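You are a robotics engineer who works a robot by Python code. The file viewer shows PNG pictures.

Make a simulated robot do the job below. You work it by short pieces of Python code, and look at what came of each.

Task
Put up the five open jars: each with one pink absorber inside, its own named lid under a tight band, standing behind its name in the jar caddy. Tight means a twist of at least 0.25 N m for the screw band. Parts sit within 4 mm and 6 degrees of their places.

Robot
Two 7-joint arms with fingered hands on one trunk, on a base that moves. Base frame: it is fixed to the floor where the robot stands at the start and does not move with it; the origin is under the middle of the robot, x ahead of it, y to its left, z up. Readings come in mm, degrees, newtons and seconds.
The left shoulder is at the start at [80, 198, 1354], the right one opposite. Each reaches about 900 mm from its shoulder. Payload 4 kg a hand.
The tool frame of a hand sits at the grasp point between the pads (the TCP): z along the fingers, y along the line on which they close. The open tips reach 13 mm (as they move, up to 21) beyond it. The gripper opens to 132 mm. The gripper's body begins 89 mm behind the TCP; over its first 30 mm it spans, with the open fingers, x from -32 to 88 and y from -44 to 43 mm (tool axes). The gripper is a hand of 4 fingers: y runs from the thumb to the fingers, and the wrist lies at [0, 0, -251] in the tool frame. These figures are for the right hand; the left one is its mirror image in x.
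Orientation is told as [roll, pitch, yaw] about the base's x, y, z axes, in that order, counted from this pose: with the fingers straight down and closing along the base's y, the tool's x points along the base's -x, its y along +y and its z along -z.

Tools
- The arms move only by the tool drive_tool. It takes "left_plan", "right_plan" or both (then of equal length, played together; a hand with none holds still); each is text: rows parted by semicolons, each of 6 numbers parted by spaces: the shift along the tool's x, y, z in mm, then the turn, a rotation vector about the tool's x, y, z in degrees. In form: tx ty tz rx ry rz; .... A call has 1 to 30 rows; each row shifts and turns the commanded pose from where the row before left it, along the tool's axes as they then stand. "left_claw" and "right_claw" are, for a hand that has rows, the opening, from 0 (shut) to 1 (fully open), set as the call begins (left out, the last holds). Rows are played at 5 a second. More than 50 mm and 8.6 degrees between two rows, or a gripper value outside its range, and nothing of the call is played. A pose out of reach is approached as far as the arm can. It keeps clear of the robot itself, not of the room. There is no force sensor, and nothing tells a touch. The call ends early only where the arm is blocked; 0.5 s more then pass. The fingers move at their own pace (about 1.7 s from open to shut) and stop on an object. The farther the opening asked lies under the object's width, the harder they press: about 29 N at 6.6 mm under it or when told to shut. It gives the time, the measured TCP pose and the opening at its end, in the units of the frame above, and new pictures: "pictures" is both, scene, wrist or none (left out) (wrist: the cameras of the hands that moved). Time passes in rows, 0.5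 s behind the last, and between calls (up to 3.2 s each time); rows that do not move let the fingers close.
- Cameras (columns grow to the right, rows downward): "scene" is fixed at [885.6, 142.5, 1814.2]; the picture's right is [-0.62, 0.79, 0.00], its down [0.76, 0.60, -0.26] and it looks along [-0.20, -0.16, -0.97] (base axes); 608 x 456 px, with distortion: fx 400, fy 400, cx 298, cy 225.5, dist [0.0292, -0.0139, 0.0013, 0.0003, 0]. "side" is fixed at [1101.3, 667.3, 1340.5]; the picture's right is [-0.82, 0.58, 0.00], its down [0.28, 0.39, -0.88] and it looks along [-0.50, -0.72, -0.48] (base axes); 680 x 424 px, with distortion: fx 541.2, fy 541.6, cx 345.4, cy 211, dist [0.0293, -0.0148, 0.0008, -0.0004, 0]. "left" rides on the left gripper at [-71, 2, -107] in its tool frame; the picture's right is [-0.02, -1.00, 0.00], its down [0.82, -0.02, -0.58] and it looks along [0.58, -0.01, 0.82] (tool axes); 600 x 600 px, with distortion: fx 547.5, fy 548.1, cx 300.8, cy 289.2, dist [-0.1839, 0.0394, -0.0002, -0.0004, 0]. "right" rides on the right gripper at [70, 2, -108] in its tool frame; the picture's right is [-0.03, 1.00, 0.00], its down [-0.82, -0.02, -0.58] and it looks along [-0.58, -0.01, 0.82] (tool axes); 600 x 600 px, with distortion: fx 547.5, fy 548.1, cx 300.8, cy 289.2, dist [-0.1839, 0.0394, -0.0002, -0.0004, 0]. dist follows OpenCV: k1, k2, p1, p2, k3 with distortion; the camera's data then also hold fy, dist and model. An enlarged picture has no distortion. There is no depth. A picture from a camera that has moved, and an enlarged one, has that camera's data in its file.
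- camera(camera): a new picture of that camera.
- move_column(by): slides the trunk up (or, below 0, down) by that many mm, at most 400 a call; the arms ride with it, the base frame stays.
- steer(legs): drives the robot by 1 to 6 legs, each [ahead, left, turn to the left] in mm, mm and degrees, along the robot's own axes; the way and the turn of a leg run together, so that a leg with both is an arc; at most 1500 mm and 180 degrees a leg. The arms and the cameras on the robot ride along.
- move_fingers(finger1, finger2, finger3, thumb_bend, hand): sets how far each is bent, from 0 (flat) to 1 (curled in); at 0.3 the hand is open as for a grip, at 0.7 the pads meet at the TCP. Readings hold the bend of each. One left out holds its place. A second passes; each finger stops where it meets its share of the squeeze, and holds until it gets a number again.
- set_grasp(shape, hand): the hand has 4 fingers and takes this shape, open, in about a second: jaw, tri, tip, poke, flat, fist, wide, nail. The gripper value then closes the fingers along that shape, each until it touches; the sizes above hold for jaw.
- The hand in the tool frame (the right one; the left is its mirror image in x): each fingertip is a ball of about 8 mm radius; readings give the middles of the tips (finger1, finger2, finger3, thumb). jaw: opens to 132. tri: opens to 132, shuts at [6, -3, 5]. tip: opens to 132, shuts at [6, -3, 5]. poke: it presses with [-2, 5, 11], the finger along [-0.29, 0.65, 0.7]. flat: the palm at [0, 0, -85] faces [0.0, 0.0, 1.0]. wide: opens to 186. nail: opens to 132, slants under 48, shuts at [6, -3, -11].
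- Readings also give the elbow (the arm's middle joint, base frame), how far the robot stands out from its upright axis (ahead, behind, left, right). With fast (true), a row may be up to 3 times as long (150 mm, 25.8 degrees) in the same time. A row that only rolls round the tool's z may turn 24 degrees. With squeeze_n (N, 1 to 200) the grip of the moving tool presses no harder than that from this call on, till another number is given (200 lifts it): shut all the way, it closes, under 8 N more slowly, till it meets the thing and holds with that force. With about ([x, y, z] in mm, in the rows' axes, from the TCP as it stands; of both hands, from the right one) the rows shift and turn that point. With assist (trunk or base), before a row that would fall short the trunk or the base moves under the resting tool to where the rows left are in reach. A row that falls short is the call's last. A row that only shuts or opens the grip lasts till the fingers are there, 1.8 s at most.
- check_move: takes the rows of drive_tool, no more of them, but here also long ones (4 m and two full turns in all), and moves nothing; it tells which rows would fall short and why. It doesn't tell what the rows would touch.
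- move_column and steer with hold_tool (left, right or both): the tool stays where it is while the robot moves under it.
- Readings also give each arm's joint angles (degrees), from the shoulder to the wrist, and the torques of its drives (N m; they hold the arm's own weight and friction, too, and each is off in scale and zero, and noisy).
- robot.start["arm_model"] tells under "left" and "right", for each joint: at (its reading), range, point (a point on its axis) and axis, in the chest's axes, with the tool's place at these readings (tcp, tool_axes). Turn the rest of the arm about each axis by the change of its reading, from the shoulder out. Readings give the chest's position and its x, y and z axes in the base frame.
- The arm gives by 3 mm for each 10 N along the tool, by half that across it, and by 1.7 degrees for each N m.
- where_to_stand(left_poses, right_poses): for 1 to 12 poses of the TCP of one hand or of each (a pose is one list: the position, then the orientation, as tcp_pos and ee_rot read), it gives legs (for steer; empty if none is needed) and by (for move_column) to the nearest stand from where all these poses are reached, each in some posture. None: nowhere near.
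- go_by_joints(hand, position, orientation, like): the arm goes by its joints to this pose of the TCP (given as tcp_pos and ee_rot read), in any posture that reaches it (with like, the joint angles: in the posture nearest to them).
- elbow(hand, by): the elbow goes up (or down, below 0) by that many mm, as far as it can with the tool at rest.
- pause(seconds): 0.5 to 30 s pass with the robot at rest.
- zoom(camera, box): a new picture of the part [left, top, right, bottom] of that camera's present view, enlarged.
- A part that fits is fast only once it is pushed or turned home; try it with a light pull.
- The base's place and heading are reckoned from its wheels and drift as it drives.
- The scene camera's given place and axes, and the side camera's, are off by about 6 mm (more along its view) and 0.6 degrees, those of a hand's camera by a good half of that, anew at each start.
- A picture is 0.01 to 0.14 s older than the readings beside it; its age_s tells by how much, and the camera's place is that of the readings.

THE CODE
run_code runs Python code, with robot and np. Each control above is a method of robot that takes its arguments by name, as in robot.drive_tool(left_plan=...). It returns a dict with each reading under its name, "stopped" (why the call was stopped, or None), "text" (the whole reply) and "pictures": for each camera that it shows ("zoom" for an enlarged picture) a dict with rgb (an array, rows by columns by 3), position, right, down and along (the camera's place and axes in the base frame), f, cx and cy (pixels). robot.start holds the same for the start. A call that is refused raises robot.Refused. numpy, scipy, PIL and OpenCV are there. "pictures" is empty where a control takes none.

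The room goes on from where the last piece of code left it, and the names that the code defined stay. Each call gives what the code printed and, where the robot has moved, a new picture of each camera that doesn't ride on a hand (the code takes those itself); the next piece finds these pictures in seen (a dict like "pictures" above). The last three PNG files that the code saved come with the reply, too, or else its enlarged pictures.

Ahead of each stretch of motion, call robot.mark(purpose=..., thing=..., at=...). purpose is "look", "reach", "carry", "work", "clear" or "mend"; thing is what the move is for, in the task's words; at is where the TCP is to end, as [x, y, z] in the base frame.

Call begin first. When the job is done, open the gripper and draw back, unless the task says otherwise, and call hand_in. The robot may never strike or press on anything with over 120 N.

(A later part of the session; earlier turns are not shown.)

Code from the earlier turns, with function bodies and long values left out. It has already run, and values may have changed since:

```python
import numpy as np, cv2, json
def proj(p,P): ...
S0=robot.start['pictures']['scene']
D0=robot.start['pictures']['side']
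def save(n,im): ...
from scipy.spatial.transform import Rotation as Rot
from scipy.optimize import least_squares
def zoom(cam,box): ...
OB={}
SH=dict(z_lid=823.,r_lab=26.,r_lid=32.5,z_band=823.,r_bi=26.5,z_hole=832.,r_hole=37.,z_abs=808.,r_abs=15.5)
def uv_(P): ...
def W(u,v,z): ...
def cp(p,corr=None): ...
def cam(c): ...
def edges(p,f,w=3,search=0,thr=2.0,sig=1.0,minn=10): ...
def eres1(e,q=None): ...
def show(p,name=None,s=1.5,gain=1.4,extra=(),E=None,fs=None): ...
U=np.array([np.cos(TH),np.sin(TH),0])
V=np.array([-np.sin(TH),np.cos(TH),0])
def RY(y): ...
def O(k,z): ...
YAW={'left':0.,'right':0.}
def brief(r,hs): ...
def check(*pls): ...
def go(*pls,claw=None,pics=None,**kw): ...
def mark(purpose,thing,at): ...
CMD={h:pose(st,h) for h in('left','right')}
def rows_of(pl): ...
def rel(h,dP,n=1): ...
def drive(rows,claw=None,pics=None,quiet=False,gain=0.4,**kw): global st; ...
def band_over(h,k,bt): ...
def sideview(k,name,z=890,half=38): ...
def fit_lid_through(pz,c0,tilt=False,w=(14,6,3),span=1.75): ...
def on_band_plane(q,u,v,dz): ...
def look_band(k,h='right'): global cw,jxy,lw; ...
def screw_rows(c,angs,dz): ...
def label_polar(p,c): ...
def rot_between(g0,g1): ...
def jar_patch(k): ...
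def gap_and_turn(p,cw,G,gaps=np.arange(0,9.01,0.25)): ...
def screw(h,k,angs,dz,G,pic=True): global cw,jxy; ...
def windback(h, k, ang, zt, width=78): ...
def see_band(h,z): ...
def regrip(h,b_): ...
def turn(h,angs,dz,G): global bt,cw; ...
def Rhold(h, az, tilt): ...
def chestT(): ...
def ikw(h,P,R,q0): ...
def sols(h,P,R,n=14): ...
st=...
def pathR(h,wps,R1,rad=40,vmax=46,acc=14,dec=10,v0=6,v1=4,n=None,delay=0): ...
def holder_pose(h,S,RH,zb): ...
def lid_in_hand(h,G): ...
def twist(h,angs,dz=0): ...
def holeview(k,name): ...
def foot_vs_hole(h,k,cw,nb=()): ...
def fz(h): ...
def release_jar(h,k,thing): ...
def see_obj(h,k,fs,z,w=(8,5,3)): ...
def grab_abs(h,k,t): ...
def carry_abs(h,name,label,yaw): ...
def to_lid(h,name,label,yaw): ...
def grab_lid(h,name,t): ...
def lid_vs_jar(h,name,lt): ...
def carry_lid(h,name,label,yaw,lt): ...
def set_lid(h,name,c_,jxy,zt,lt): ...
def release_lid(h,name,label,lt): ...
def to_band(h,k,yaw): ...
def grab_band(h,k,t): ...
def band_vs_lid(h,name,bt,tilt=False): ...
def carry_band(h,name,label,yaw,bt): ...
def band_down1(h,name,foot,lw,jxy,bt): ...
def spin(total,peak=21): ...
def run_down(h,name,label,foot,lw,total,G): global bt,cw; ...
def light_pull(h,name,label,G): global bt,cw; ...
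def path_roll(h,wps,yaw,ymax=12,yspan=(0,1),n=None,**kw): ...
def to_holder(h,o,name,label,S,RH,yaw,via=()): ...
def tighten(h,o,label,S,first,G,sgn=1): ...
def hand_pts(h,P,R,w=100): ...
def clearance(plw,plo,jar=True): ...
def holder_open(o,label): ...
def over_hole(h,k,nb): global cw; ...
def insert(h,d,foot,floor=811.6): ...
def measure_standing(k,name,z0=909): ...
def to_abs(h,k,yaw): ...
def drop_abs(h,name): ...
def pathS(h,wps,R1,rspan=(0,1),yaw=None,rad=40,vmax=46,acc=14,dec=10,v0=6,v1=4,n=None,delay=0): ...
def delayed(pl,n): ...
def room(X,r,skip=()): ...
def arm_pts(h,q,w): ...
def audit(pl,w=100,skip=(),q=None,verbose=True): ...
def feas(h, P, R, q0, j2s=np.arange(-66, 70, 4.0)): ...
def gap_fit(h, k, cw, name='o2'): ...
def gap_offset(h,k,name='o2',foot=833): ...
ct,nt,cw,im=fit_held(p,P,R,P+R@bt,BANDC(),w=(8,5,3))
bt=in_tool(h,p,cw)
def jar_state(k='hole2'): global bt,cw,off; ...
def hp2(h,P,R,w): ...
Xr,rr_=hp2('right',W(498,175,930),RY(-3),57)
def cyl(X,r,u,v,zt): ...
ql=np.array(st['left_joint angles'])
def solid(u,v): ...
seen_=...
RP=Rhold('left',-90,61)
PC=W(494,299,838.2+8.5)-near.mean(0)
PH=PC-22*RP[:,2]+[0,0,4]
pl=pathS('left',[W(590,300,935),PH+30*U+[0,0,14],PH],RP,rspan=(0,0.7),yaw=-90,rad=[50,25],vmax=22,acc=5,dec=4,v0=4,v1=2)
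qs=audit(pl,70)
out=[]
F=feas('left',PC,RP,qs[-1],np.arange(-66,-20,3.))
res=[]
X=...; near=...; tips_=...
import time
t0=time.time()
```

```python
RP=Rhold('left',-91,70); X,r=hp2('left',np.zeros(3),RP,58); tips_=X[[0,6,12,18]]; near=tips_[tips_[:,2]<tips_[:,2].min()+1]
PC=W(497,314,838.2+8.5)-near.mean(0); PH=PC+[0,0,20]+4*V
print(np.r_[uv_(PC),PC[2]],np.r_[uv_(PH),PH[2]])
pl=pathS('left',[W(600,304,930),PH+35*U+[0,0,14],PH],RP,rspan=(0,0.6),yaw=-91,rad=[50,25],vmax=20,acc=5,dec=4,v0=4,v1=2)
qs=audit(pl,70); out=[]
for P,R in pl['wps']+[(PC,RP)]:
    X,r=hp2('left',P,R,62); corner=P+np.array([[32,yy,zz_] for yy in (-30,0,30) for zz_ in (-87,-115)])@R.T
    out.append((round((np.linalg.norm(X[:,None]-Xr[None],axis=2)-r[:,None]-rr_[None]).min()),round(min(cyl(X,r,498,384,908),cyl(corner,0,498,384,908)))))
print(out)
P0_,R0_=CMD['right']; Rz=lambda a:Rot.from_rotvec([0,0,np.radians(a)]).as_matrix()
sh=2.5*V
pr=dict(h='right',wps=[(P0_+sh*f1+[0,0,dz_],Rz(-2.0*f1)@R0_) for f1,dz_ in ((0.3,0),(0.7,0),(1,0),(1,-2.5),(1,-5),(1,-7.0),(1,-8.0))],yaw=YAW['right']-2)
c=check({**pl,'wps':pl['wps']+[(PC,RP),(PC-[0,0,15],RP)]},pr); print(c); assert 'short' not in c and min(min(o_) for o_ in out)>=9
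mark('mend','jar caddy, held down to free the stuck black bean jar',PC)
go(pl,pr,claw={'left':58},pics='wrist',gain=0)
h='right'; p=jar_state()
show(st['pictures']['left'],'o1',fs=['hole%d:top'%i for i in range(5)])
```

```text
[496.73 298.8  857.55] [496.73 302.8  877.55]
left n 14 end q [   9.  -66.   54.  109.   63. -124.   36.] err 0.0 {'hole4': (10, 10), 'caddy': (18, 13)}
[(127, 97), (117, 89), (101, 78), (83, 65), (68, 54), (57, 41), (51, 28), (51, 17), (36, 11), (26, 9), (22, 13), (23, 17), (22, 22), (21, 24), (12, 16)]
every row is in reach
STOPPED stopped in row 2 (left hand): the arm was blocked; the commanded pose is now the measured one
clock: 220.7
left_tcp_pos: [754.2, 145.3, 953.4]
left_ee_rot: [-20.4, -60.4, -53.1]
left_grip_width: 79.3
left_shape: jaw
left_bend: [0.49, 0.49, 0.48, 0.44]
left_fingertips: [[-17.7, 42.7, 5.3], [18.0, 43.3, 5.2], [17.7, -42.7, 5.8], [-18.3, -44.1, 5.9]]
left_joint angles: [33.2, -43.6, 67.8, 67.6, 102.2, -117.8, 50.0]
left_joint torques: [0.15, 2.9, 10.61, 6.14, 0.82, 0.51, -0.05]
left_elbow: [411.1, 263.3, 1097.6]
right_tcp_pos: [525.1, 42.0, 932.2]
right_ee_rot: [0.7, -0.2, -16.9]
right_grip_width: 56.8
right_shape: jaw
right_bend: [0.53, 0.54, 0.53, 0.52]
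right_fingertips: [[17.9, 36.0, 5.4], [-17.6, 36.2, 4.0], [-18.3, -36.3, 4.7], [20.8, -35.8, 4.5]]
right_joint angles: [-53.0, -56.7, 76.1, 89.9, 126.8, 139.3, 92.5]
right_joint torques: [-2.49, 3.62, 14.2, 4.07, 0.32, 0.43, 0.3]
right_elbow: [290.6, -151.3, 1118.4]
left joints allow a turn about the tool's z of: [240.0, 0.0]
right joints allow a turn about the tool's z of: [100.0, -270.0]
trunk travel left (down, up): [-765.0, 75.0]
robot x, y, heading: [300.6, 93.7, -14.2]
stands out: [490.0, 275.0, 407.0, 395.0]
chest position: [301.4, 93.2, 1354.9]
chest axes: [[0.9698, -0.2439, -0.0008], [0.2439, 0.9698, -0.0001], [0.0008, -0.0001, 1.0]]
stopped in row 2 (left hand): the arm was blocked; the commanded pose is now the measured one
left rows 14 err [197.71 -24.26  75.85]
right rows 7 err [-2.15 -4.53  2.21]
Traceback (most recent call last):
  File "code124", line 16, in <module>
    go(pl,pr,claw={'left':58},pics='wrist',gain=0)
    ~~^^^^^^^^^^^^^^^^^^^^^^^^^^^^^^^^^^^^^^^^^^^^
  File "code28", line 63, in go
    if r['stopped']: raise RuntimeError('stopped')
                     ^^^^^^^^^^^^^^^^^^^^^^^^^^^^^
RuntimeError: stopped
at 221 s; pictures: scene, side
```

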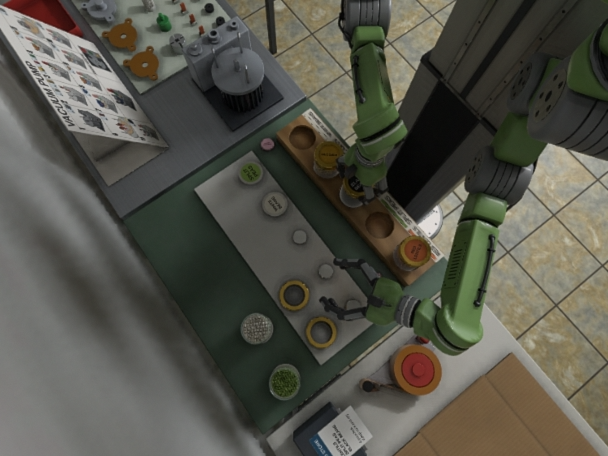

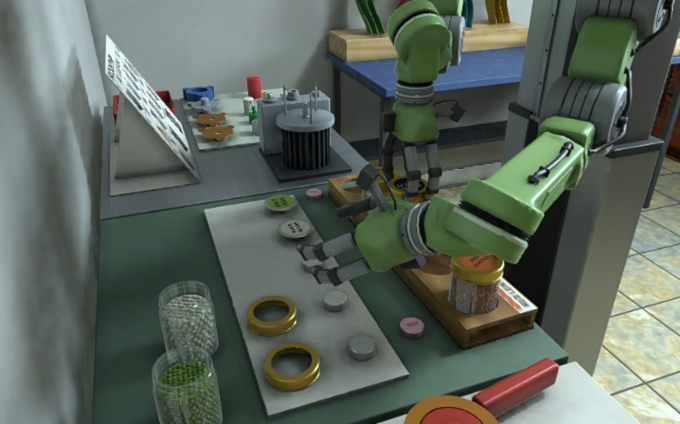

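```python
YAW['left']=-38
brief(st,['left','right'])
pz=zoom('scene',[400,0,608,200]); save('o1',np.clip(pz['rgb']*1.6,0,255).astype(np.uint8))
def RA(sl,yaw=-270): return Rot.from_rotvec(-np.radians(sl)*U).as_matrix()@RY(yaw)
print((RA(10)[:,2]@V))
for sl in (4,7,10,13,16):
  for cv in (292,298,304,310):
    R=RA(sl); X,r=hp2('left',np.zeros(3),R,62); tips_=X[[0,6,12,18]]; near=tips_[tips_[:,2]<tips_[:,2].min()+1]
    P=W(496,cv,838.2+8.5)-near.mean(0); d0=min(solid(*uv_(x+P)) for x in near); X=X+P
    d1=min((np.linalg.norm(X[:,None]-(Xr+[0,0,dz_])[None],axis=2)-r[:,None]-rr_[None]).min() for dz_ in (0,20))
    corner=P+np.array([[-32,yy,zz_] for yy in (-30,0,30) for zz_ in (-87,-115)])@R.T
    d3=min(cyl(X,r,498,384,908),cyl(corner,0,498,384,908))
    q_,err,pts=ikw('left',P,R,[-10,-60,70,90,50,-120,-120])
    print(sl,cv,np.round([d0,d1,d3]),q_.round(0),round(err,2),pts[2].round(0))
```

```text
left uvz [694.26 328.54 953.4 ] rpy [-20.4  -60.4  -38.68] w 79.3 q [33.2, -43.6, 67.8, 67.6, 102.2, -117.8, 50.0] 
   tq [0.15, 2.9, 10.61, 6.14, 0.82, 0.51, -0.05] tips [[-17.7, 42.7, 5.3], [18.0, 43.3, 5.2], [17.7, -42.7, 5.8], [-18.3, -44.1, 5.9]]
right uvz [498.1  171.44 932.2 ] rpy [ 0.7  -0.2  -2.48] w 56.8 q [-53.0, -56.7, 76.1, 89.9, 126.8, 139.3, 92.5] 
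   tq [-2.49, 3.62, 14.2, 4.07, 0.32, 0.43, 0.3] tips [[17.9, 36.0, 5.4], [-17.6, 36.2, 4.0], [-18.3, -36.3, 4.7], [20.8, -35.8, 4.5]]
clock 220.7 stopped stopped in row 2 (left hand): the arm was blocked; the commanded pose is now the measured one chest z 1354.9
-0.17364817766693033
4 292 [ 2.  4. 26.] [ -26.  -66.   58.  103.   41. -114. -117.] 0.0 [ 208.  429. 1287.]
4 298 [ 4.  9. 26.] [ -24.  -66.   57.  104.   41. -114. -119.] 0.0 [ 206.  425. 1287.]
4 304 [ 7. 15. 26.] [ -22.  -66.   56.  104.   41. -114. -120.] 0.0 [ 204.  420. 1287.]
4 310 [10. 21. 26.] [ -20.  -66.   55.  105.   41. -114. -122.] 0.0 [ 202.  415. 1287.]
7 292 [ 2. 11. 23.] [ -22.  -66.   56.  105.   43. -112. -122.] 0.0 [ 204.  419. 1287.]
7 298 [ 4. 17. 23.] [ -19.  -66.   55.  105.   44. -113. -124.] 0.0 [ 202.  414. 1287.]
7 304 [ 7. 23. 23.] [ -17.  -66.   55.  106.   44. -113. -125.] 0.0 [ 200.  408. 1287.]
7 310 [10. 29. 23.] [ -15.  -66.   54.  106.   44. -113. -127.] 0.0 [ 199.  403. 1287.]
10 292 [ 2. 18. 19.] [ -17.  -66.   55.  106.   46. -112. -127.] 0.0 [ 200.  407. 1287.]
10 298 [ 4. 24. 19.] [ -15.  -66.   54.  106.   46. -112. -128.] 0.0 [ 198.  401. 1287.]
10 304 [ 7. 30. 19.] [ -13.  -66.   54.  107.   47. -113. -130.] 0.0 [ 197.  396. 1287.]
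10 310 [10. 36. 19.] [ -10.  -66.   53.  107.   47. -113. -132.] 0.0 [ 196.  390. 1287.]
13 292 [ 2. 25. 15.] [ -12.  -66.   54.  107.   49. -111. -131.] 0.0 [ 197.  394. 1287.]
13 298 [ 4. 31. 15.] [ -10.  -66.   53.  107.   49. -112. -133.] 0.0 [ 196.  389. 1287.]
13 304 [ 7. 37. 15.] [  -8.  -66.   53.  107.   50. -113. -135.] 0.0 [ 195.  383. 1287.]
13 310 [10. 43. 15.] [  -5.  -66.   53.  107.   50. -113. -137.] 0.0 [ 194.  377. 1287.]
16 292 [ 2. 32. 11.] [  -7.  -66.   53.  107.   52. -112. -136.] 0.0 [ 195.  381. 1287.]
16 298 [ 4. 38. 11.] [  -5.  -66.   53.  107.   53. -113. -138.] 0.0 [ 194.  375. 1287.]
16 304 [ 7. 44. 11.] [  -3.  -66.   53.  107.   53. -114. -140.] 0.0 [ 194.  369. 1287.]
16 310 [10. 50. 11.] [  -0.  -66.   52.  107.   54. -114. -141.] 0.0 [ 193.  363. 1287.]
at 221 s; pictures: o1.png
```

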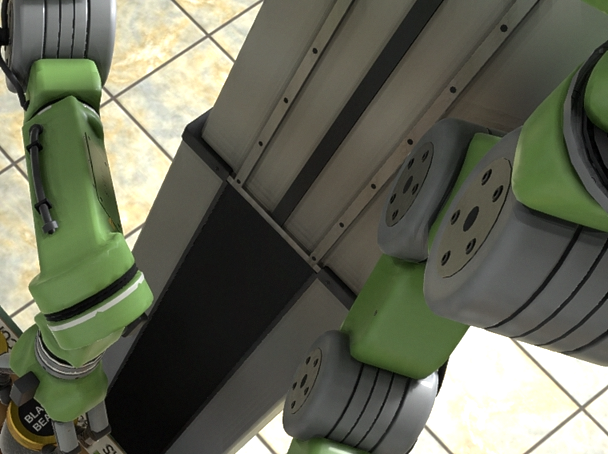

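```python
h='right'; st['pictures'][h]=cam(h); p=jar_state()
def caddy_fit(p,ks=('hole1','hole2','hole3')):
    pass
u,v=proj(cp(D0),O('hole0',825))[0]; pz=zoom('side',[u-45,v-35,u+45,v+35]); im=show(pz,None,s=1.2,gain=2.0,fs=['hole0:top']); 
u,v=proj(cp(D0),O('hole4',825))[0]; pz2=zoom('side',[u-70,v-50,u+70,v+50]); im2=show(pz2,None,s=1.2,gain=2.0,fs=['hole4:top','hole3:top'])
save('o1',np.vstack([im[:480],im2[:560]]))
```

```text
held: centre in tool [ 1.66  0.07 -2.31] tilt in tool (deg) [-0.35  1.66] world [523.51  42.52 934.5 ] world tilt [0.42 0.87] med px 0.23 n 96
bt [ 1.29  0.34 -2.09] foot z 836.0
foot - hole in UV [-0.96  1.12] hole shift [-0.54 -5.5 ] res 0.05 0.2
at 221 s; pictures: o2.png, o3.png, o1.png
```

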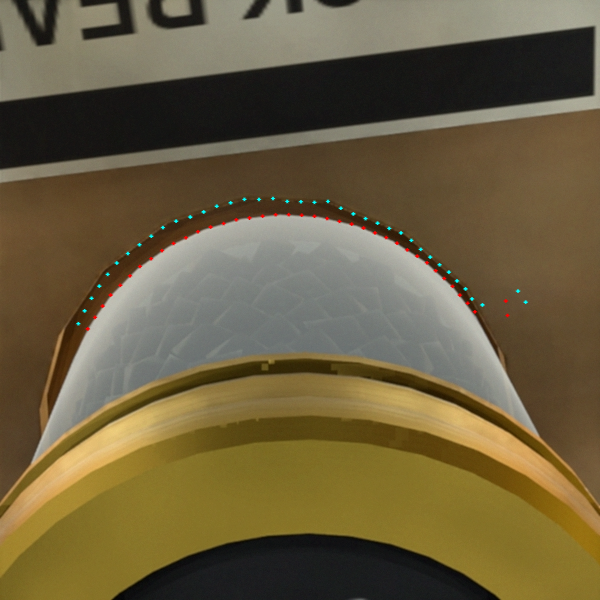

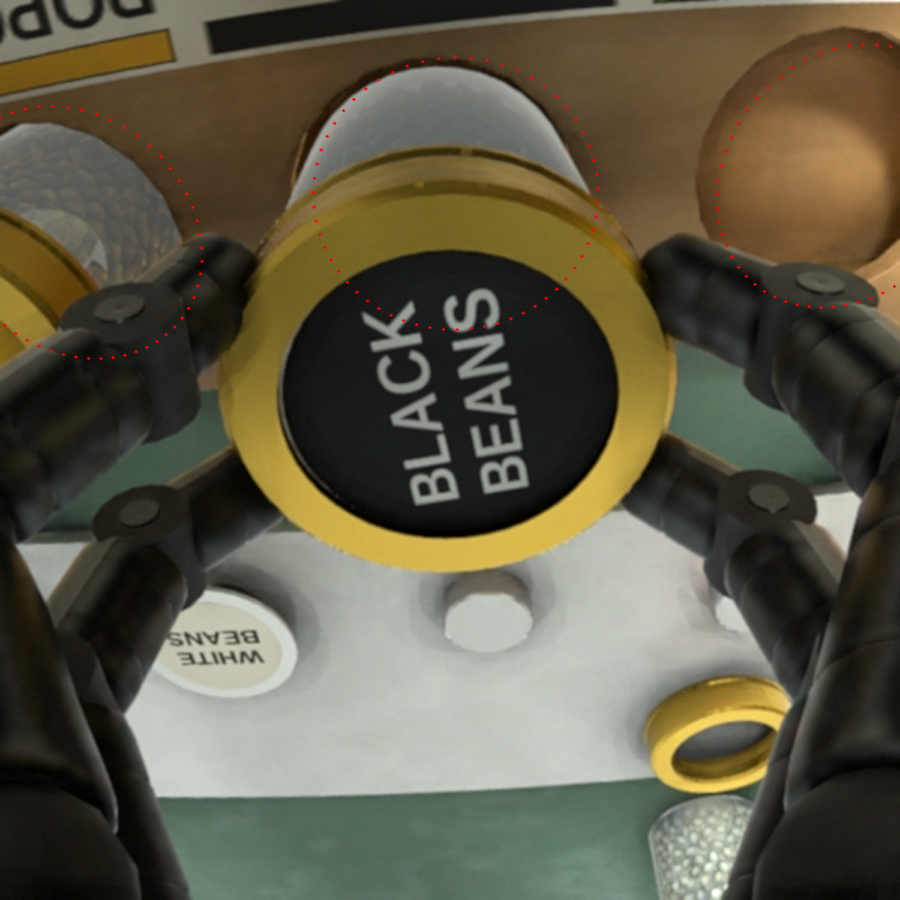

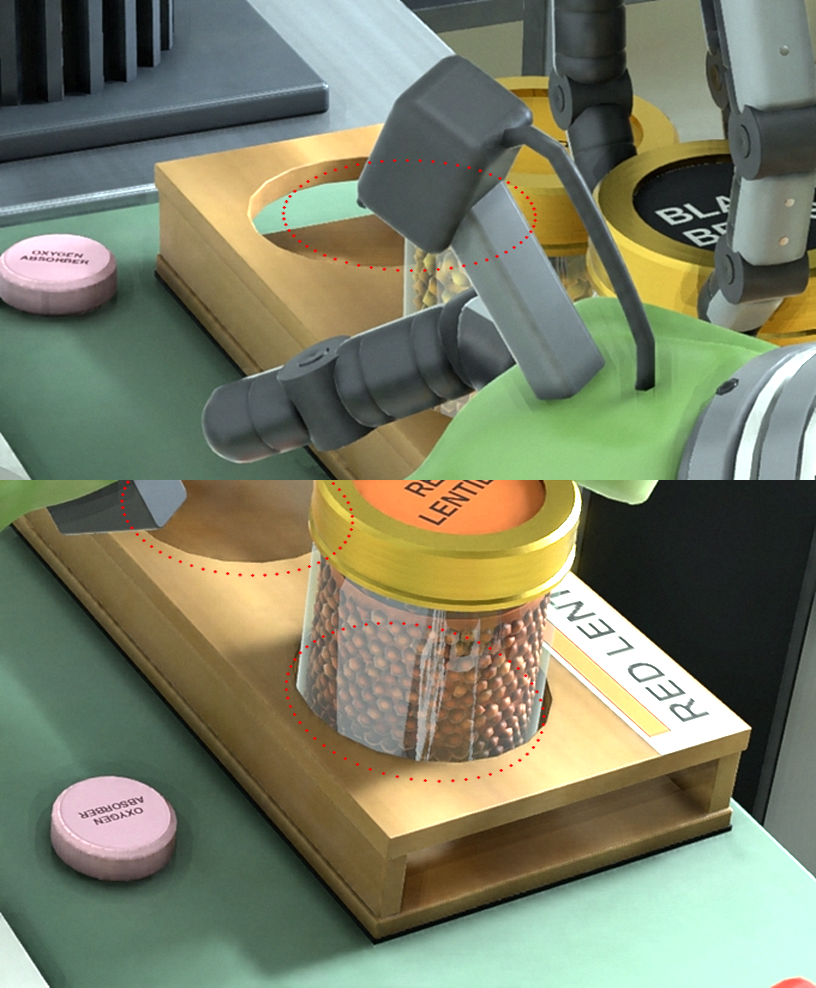

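```python
HOLE0={k:OB[k].copy() for k in OB if k.startswith('hole')}
```

```text
at 221 s; pictures: none, as the robot has not moved
```

```python
def fit_caddy(ks,x0,name='o1',extra=(),freez=True):
    ps=[]
    for k in ks:
        u,v=proj(cp(S0),O(k,838))[0]; ps.append((k,zoom('scene',[u-24,v-20,u+24,v+20])))
    ps+=list(extra); c0=HOLE0['hole2']; z0=838.2; x=np.array(x0,float)
    def put(x):
        c,s=np.cos(np.radians(x[2])),np.sin(np.radians(x[2]))
        for k in HOLE0: OB[k]=c0+x[:2]+np.array([[c,-s],[s,c]])@(HOLE0[k]-c0)
        SH['z_hole']=z0+x[3]
    for w in (14,7,4,3):
        put(x); E_=[e_ for e_ in (edges(p,k+':top',w=w,thr=0.8) for k,p in ps) if e_]
        def f(y): put(y); return np.concatenate([eres1(e_) for e_ in E_]+[[y[3]*(0.05 if freez else 50)]])
        x=least_squares(f,x,loss='cauchy',f_scale=0.3).x; put(x)
    print('caddy shift UV',uv_(x[:2]),'turn',round(x[2],2),'dz',round(x[3],2),[(e_['f'],e_['p']['cam'],round(float(np.median(np.abs(eres1(e_)))),2)) for e_ in E_])
    ims=[show(p,None,s=0.75,gain=1.8,fs=[k+':top'],E=E_)[:380,:450] for k,p in ps]; save(name,np.hstack([cv2.resize(i_,(450,380)) for i_ in ims])); SH['z_hole']=z0
    return x
u,v=proj(cp(D0),O('hole0',838))[0]; ps0=zoom('side',[u-30,v-20,u+20,v+20])
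CX=fit_caddy(['hole0','hole3'],[0,-5.3,1.8,0],extra=[('hole0',ps0),('hole3',st['pictures']['right'])])
measure_standing('hole1','o2')
```

```text
caddy shift UV [ 0.76 -6.09] turn 2.02 dz -0.32 [('hole0:top', 'scene', 0.11), ('hole3:top', 'scene', 0.19), ('hole0:top', 'side', 0.15), ('hole3:top', 'right', 0.58)]
hole1 band centre - hole [1.05 0.33] band top z 908.3 [0.28, 0.32, 0.32]
at 221 s; pictures: o1.png, o2.png
```

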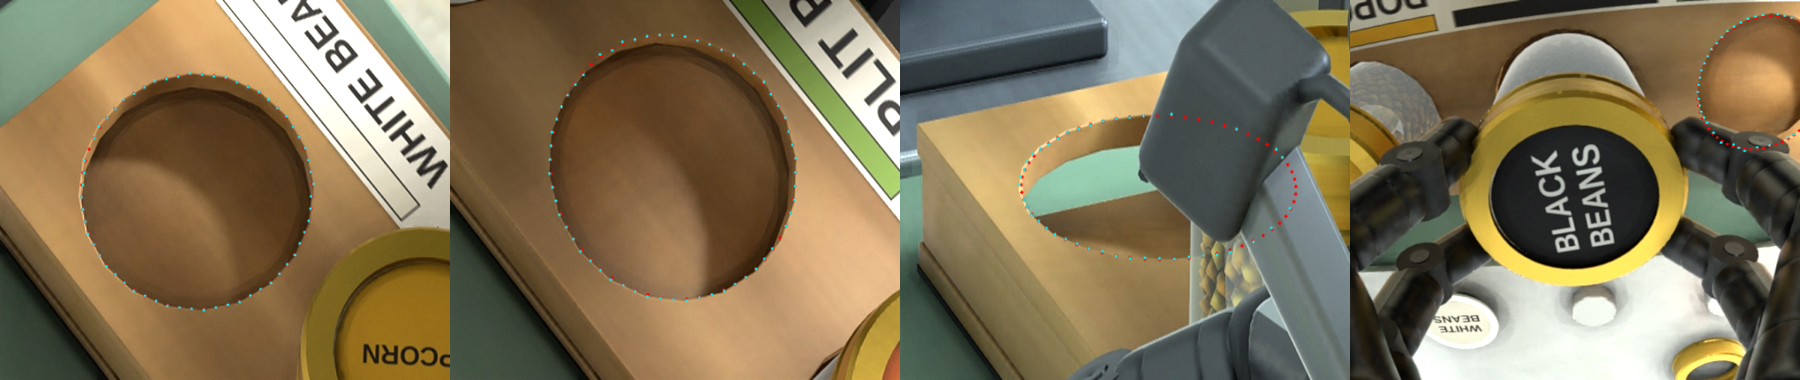

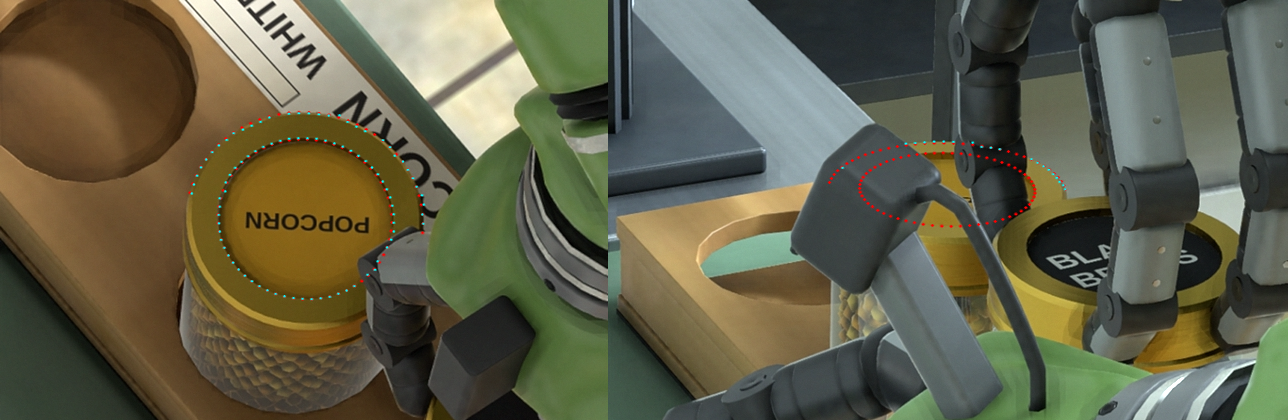

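```python
h='right'; off=gap_offset(h,'hole2','o3',835.5)
mark('mend','black bean jar, centred in its hole',O('hole2',932))
P0_,R0_=CMD[h]; n_=np.radians([0.3,0.75]); rv=np.array([n_[1],-n_[0],0]); footP=P0_+[0,0,-97]
def about(f,dz_):
    dR=Rot.from_rotvec(rv*f).as_matrix(); return (footP+dR@(P0_-footP)-f*np.r_[off,0]+[0,0,dz_],dR@R0_)
drive({h:rows_of(dict(h=h,wps=[about(0.5,0.6),about(1,0.6)]))},pics='wrist',gain=0)
p=jar_state()
```

```text
foot - hole in UV [-0.5  1.2] hole shift [-0.16  0.57] res 0.05 0.13
right meas-cmd [0.63 0.76 0.01] [0.01 0.38 0.  ]
right uvz [498.84 169.77 932.8 ] rpy [ 1.4   0.1  -2.48] w 56.7 q [-51.9, -57.1, 75.5, 91.0, 127.9, 138.7, 92.0] 
   tq [-0.97, 3.64, 14.81, 3.91, 0.05, 0.17, 0.09] tips [[17.6, 36.5, 4.2], [-17.6, 36.2, 4.0], [-18.2, -36.4, 4.2], [20.8, -35.8, 4.5]]
clock 222.5 stopped None chest z 1354.7
held: centre in tool [ 0.82  1.13 -1.74] tilt in tool (deg) [-0.39  1.47] world [524.93  41.47 934.57] world tilt [ 0.49 -0.07] med px 0.25 n 95
bt [ 1.31  0.27 -2.05] foot z 836.1
foot - hole in UV [-0.96  0.72] hole shift [1.6  1.44] res 0.04 0.14
at 222 s; pictures: scene, side, o2.png, o3.png
```

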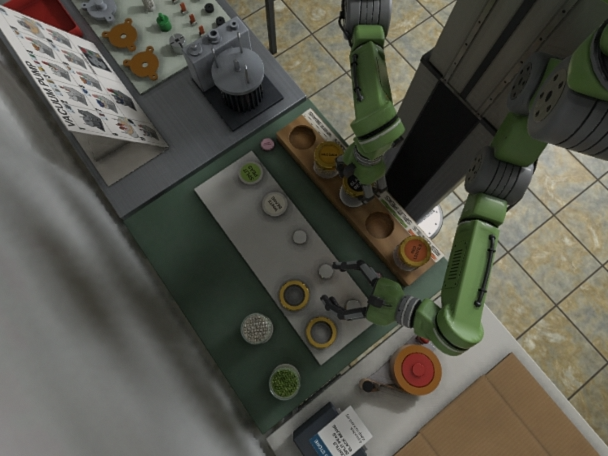

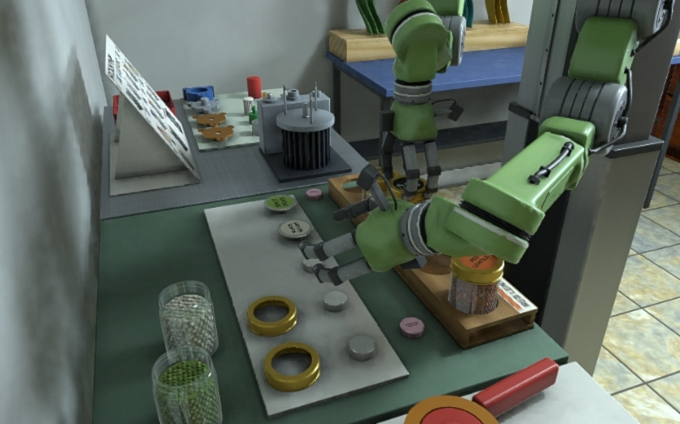

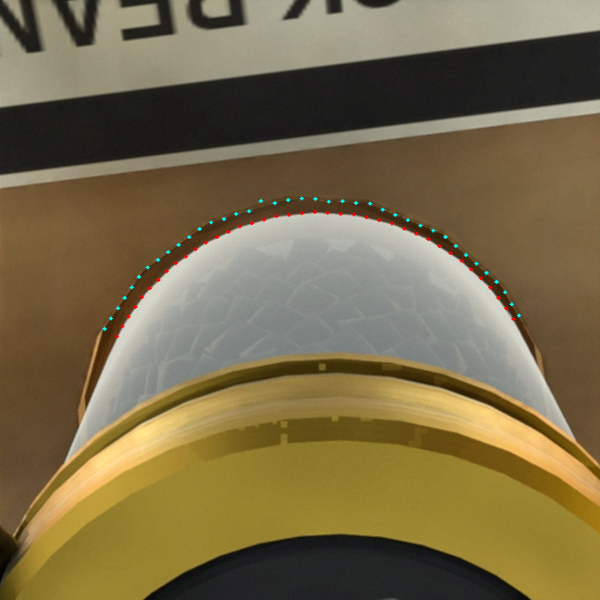

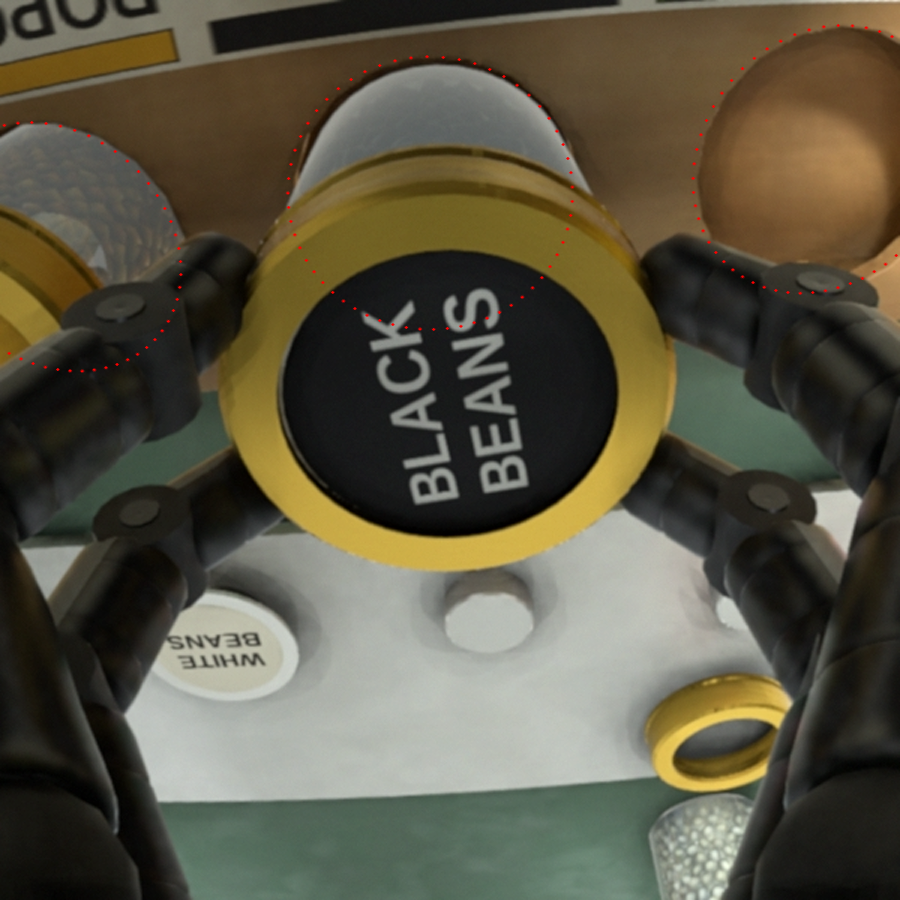

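```python
d_=-np.r_[off,0]
drive({h:rel(h,d_*0.7+[0,0,-1.2])+rel(h,d_*0.3+[0,0,-1.8])},pics='wrist',gain=0)
p=jar_state()
```

```text
right meas-cmd [ 1.27  1.59 -0.39] [0.01 0.38 0.  ]
right uvz [500.22 170.02 929.4 ] rpy [ 1.4   0.1  -2.48] w 56.7 q [-51.7, -56.7, 75.0, 90.9, 128.3, 138.3, 92.1] 
   tq [-1.21, 2.73, 14.41, 3.32, -0.2, 0.07, 0.15] tips [[17.6, 36.5, 4.2], [-17.5, 34.5, 4.4], [-18.2, -36.4, 4.2], [20.8, -35.8, 4.5]]
clock 223.2 stopped None chest z 1354.8
held: centre in tool [ 1.45 -0.07 -2.33] tilt in tool (deg) [-0.69  1.55] world [525.38  40.4  931.73] world tilt [ 0.8  -0.09] med px 0.25 n 95
bt [ 1.36  0.27 -2.27] foot z 833.2
foot - hole in UV [-0.6   0.47] hole shift [1.46 0.61] res 0.04 0.14
at 223 s; pictures: scene, side, o2.png, o3.png
```

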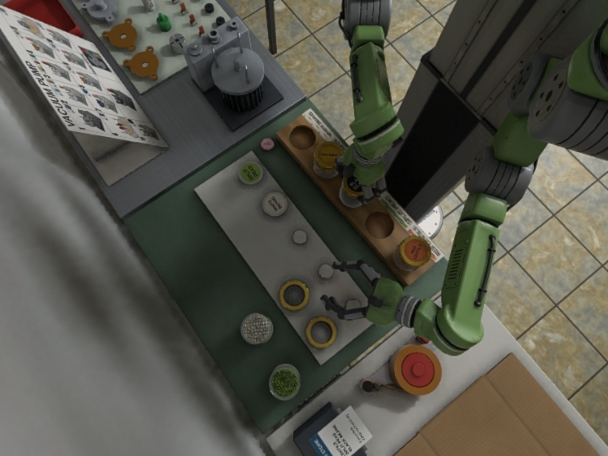

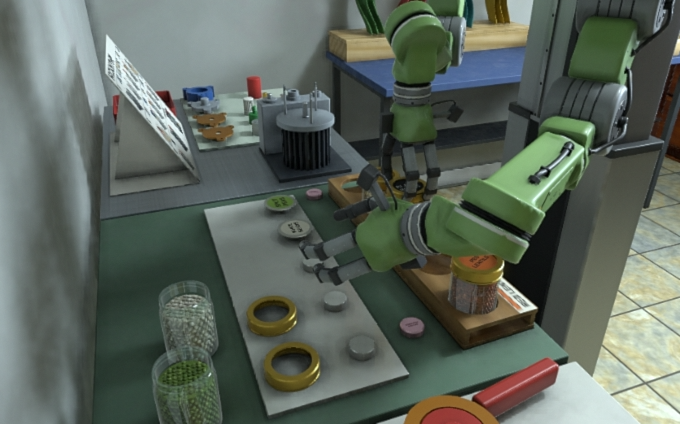

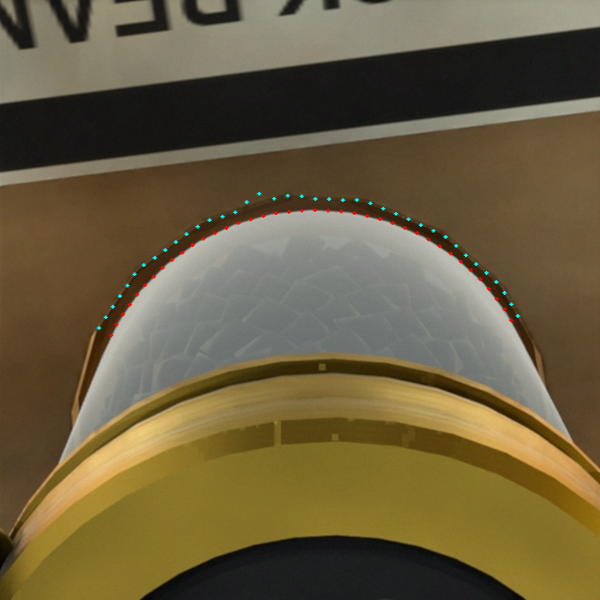

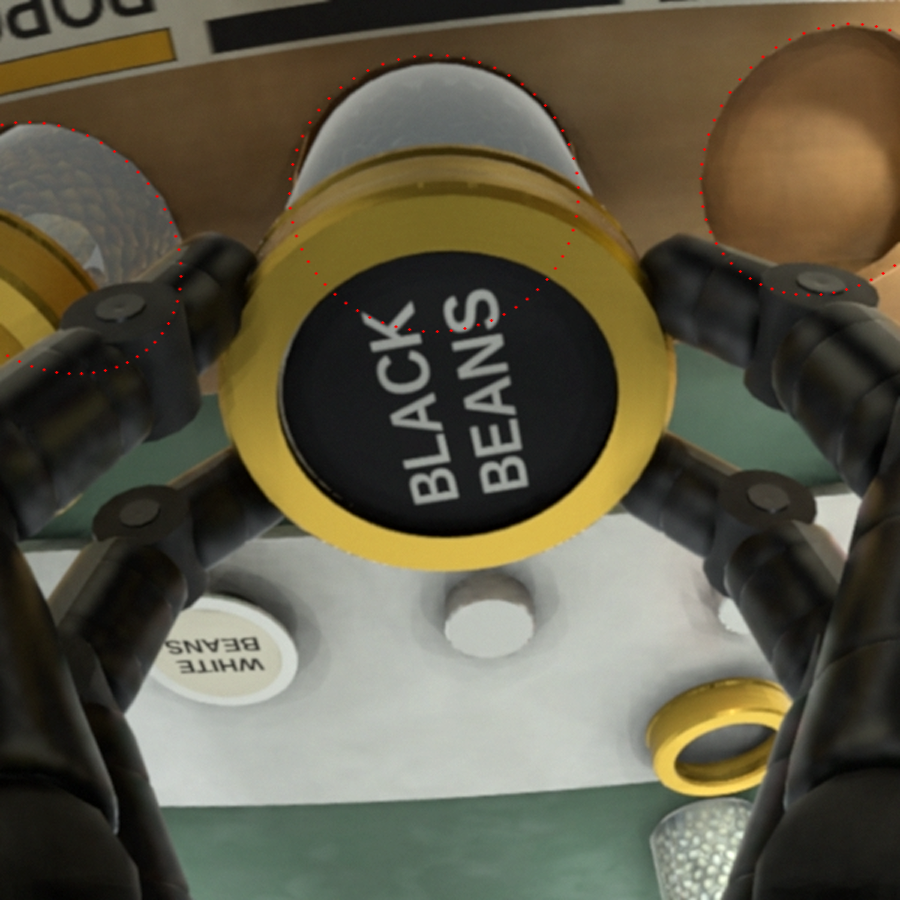

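```python
d_=-np.r_[off,0]; z0=fz(h); tq0=np.array(st[h+'_joint torques'])
drive({h:rel(h,d_*0.8+[0,0,-0.6])+rel(h,[0,0,-1.7])+rel(h,[0,0,-1.7])},pics='wrist',gain=0)
print('give',round(fz(h)-z0,1),'dtq',np.array(st[h+'_joint torques'])-tq0)
p=jar_state()
```

```text
right meas-cmd [-1.    1.67  4.41] [0.24 0.11 0.  ]
right uvz [498.48 169.16 930.2 ] rpy [ 1.7  -0.1  -2.48] w 56.7 q [-51.7, -56.6, 74.4, 91.3, 128.6, 137.9, 92.4] 
   tq [-1.77, 0.96, 9.97, 2.06, -0.31, 0.02, 0.17] tips [[17.6, 36.5, 4.2], [-17.5, 34.5, 4.4], [-18.2, -36.4, 4.2], [20.8, -35.8, 4.5]]
clock 224.1 stopped None chest z 1355.3
give 4.8 dtq [-0.56 -1.77 -4.44 -1.26 -0.11 -0.05  0.02]
held: centre in tool [ 0.58  0.95 -1.35] tilt in tool (deg) [-0.54  1.35] world [524.61  40.73 931.58] world tilt [ 0.32 -0.46] med px 0.33 n 96
bt [ 1.21  0.29 -2.29] foot z 833.1
foot - hole in UV [-0.66  0.4 ] hole shift [0.9  1.52] res 0.05 0.18
at 224 s; pictures: scene, side, o2.png, o3.png
```

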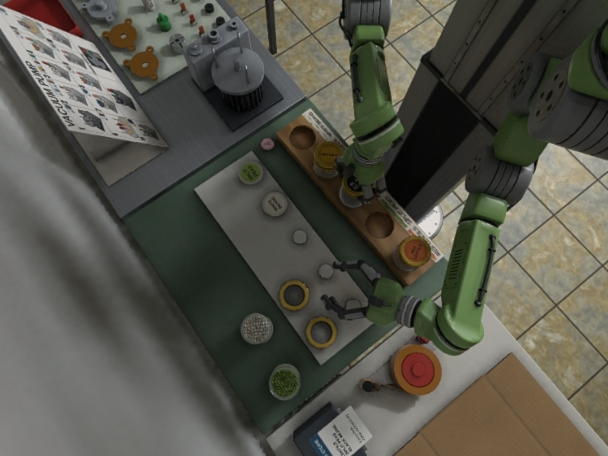

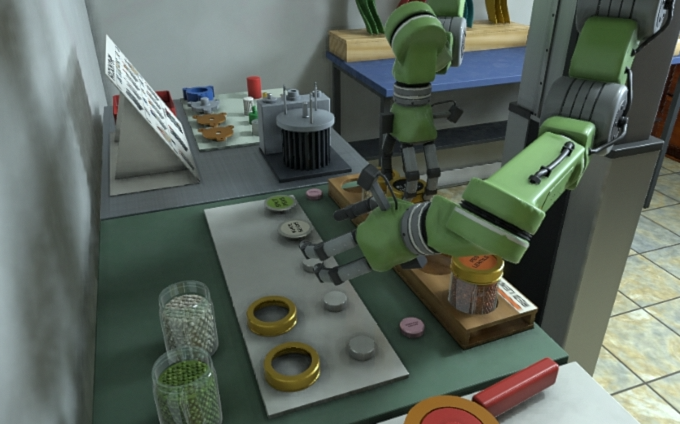

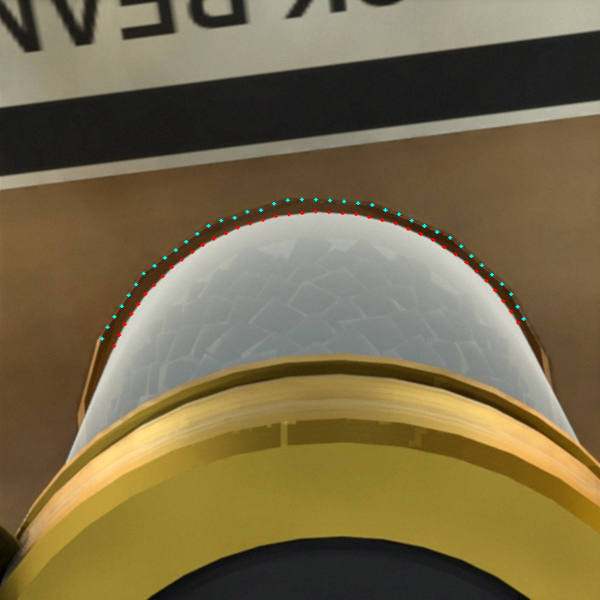

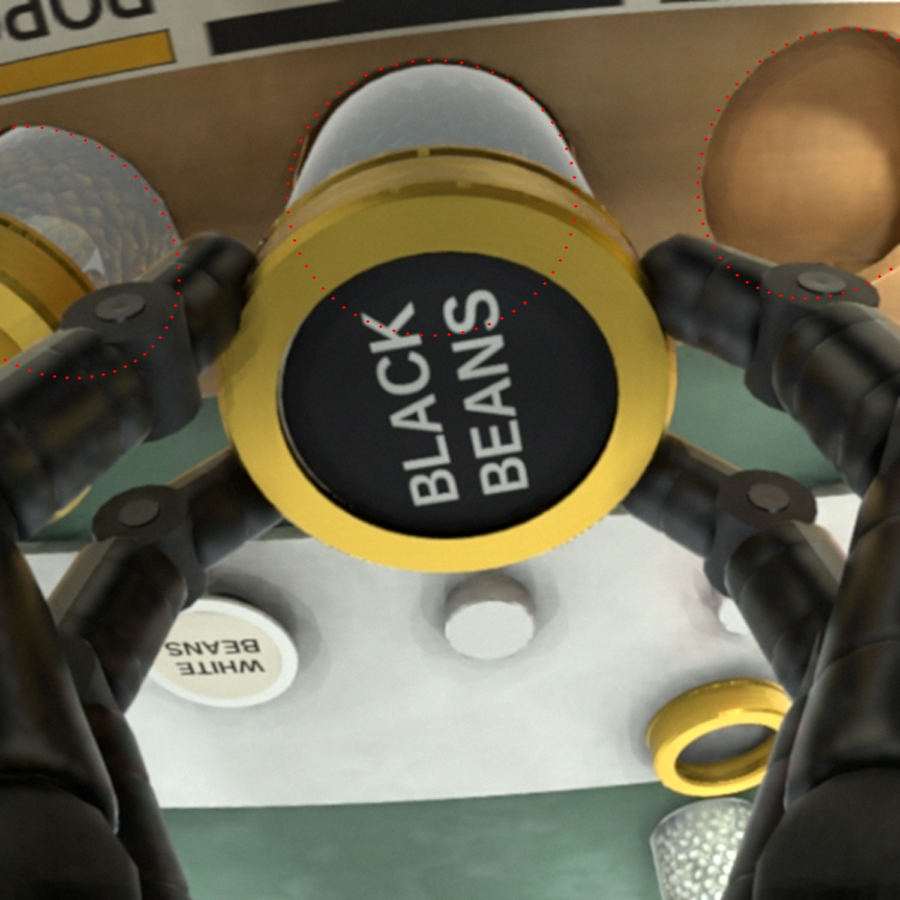

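```python
GB0=label_polar(p,np.r_[cw[:2],cw[2]-2.2])
drive({h:rel(h,[0,0,1.2])+screw_rows(bt,[2,3,3,3,2],0)},pics='wrist',gain=0); YAW[h]-=13
print('give',round(fz(h)-z0,1),'dtq',np.array(st[h+'_joint torques'])-tq0)
p=jar_state(); print('jar turned',rot_between(GB0,label_polar(p,np.r_[cw[:2],cw[2]-2.2])))
```

```text
right meas-cmd [-0.73  2.3   3.42] [ 0.08 -0.01  3.  ]
right uvz [498.47 169.58 930.4 ] rpy [  1.6    0.1  -12.48] w 57.1 q [-51.9, -55.1, 72.1, 93.1, 127.2, 139.4, 101.4] 
   tq [1.0, 2.83, 12.33, 2.46, -0.79, 0.43, 1.74] tips [[17.6, 36.5, 4.2], [-17.9, 36.2, 4.5], [-18.2, -36.4, 4.2], [20.3, -36.0, 4.5]]
clock 225.7 stopped None chest z 1355.1
give 3.8 dtq [ 2.21  0.1  -2.08 -0.86 -0.59  0.36  1.59]
held: centre in tool [ 0.35  0.07 -1.56] tilt in tool (deg) [-0.19  1.35] world [524.7   40.28 931.96] world tilt [ 0.14 -0.36] med px 0.22 n 96
bt [ 1.1   0.28 -2.23] foot z 833.5
foot - hole in UV [-0.46  1.05] hole shift [1.03 0.25] res 0.04 0.14
jar turned (np.float64(-2.5), 0.99)
at 226 s; pictures: scene, side, o2.png, o3.png
```

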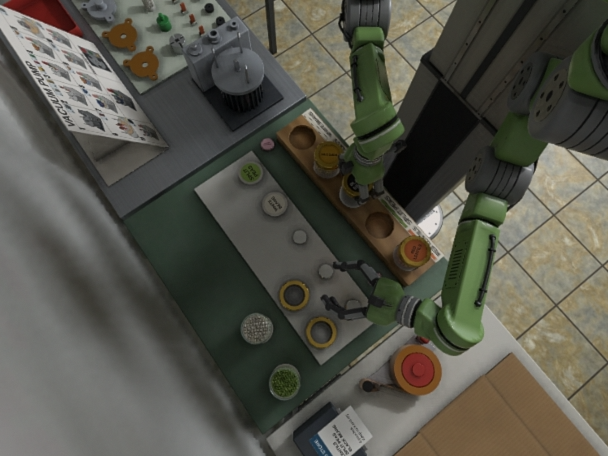

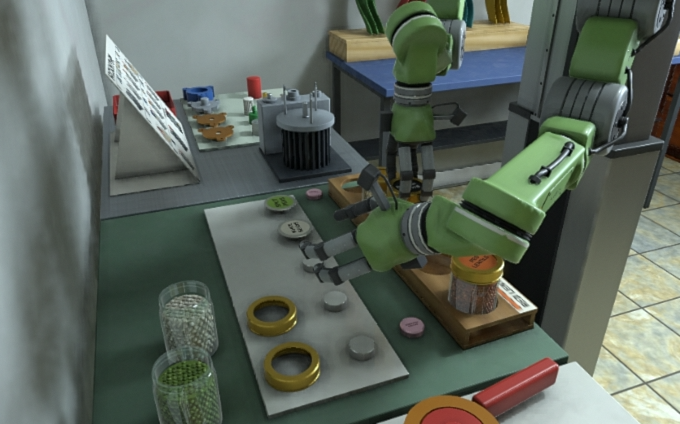

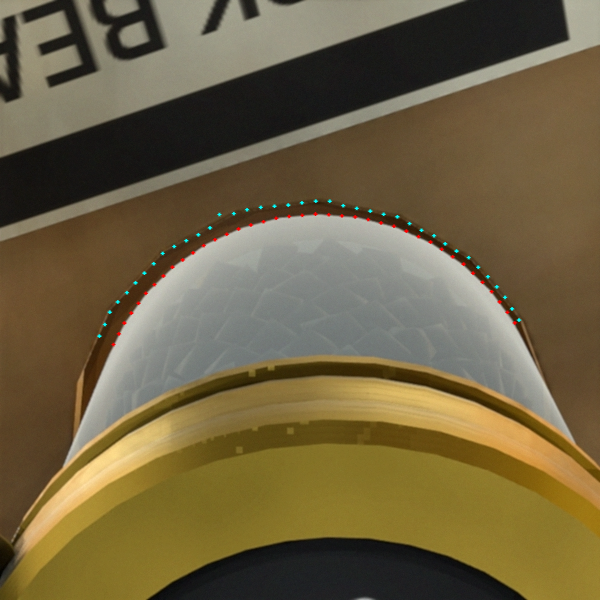

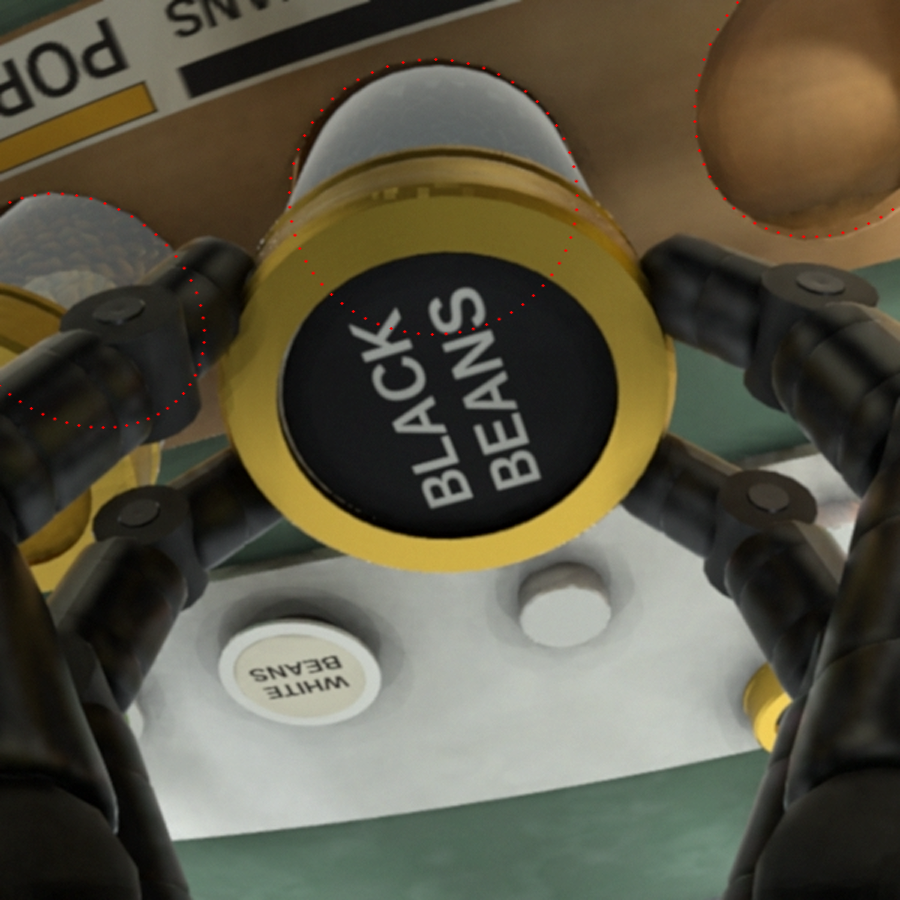

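```python
drive({h:screw_rows(bt,[-3,-4,-3],0)},pics='wrist',gain=0); YAW[h]+=10
print('give',round(fz(h)-z0,1),'dtq',np.array(st[h+'_joint torques'])-tq0)
p=jar_state(); print('jar turned',rot_between(GB0,label_polar(p,np.r_[cw[:2],cw[2]-2.2])))
```

```text
right meas-cmd [-0.56  1.75  3.21] [ 0.12  0.37 -1.1 ]
right uvz [498.86 169.26 930.2 ] rpy [ 1.5   0.2  -6.58] w 56.7 q [-51.7, -55.6, 73.1, 92.2, 127.7, 139.1, 95.4] 
   tq [-1.4, 2.96, 12.2, 2.79, -0.1, -0.36, -0.49] tips [[17.6, 36.5, 4.2], [-18.2, 34.4, 3.8], [-18.2, -36.4, 4.2], [20.9, -36.3, 3.5]]
clock 226.7 stopped None chest z 1355.0
give 3.6 dtq [-0.19  0.23 -2.21 -0.53  0.1  -0.43 -0.64]
held: centre in tool [ 1.62 -0.51 -0.43] tilt in tool (deg) [-0.52  1.52] world [523.6   39.79 930.62] world tilt [ 0.68 -0.24] med px 0.27 n 95
bt [ 1.49  0.13 -2.38] foot z 832.1
foot - hole in UV [-0.51  0.44] hole shift [-0.25  0.34] res 0.04 0.18
jar turned (np.float64(0.0), 1.0)
at 227 s; pictures: scene, side, o2.png, o3.png
```

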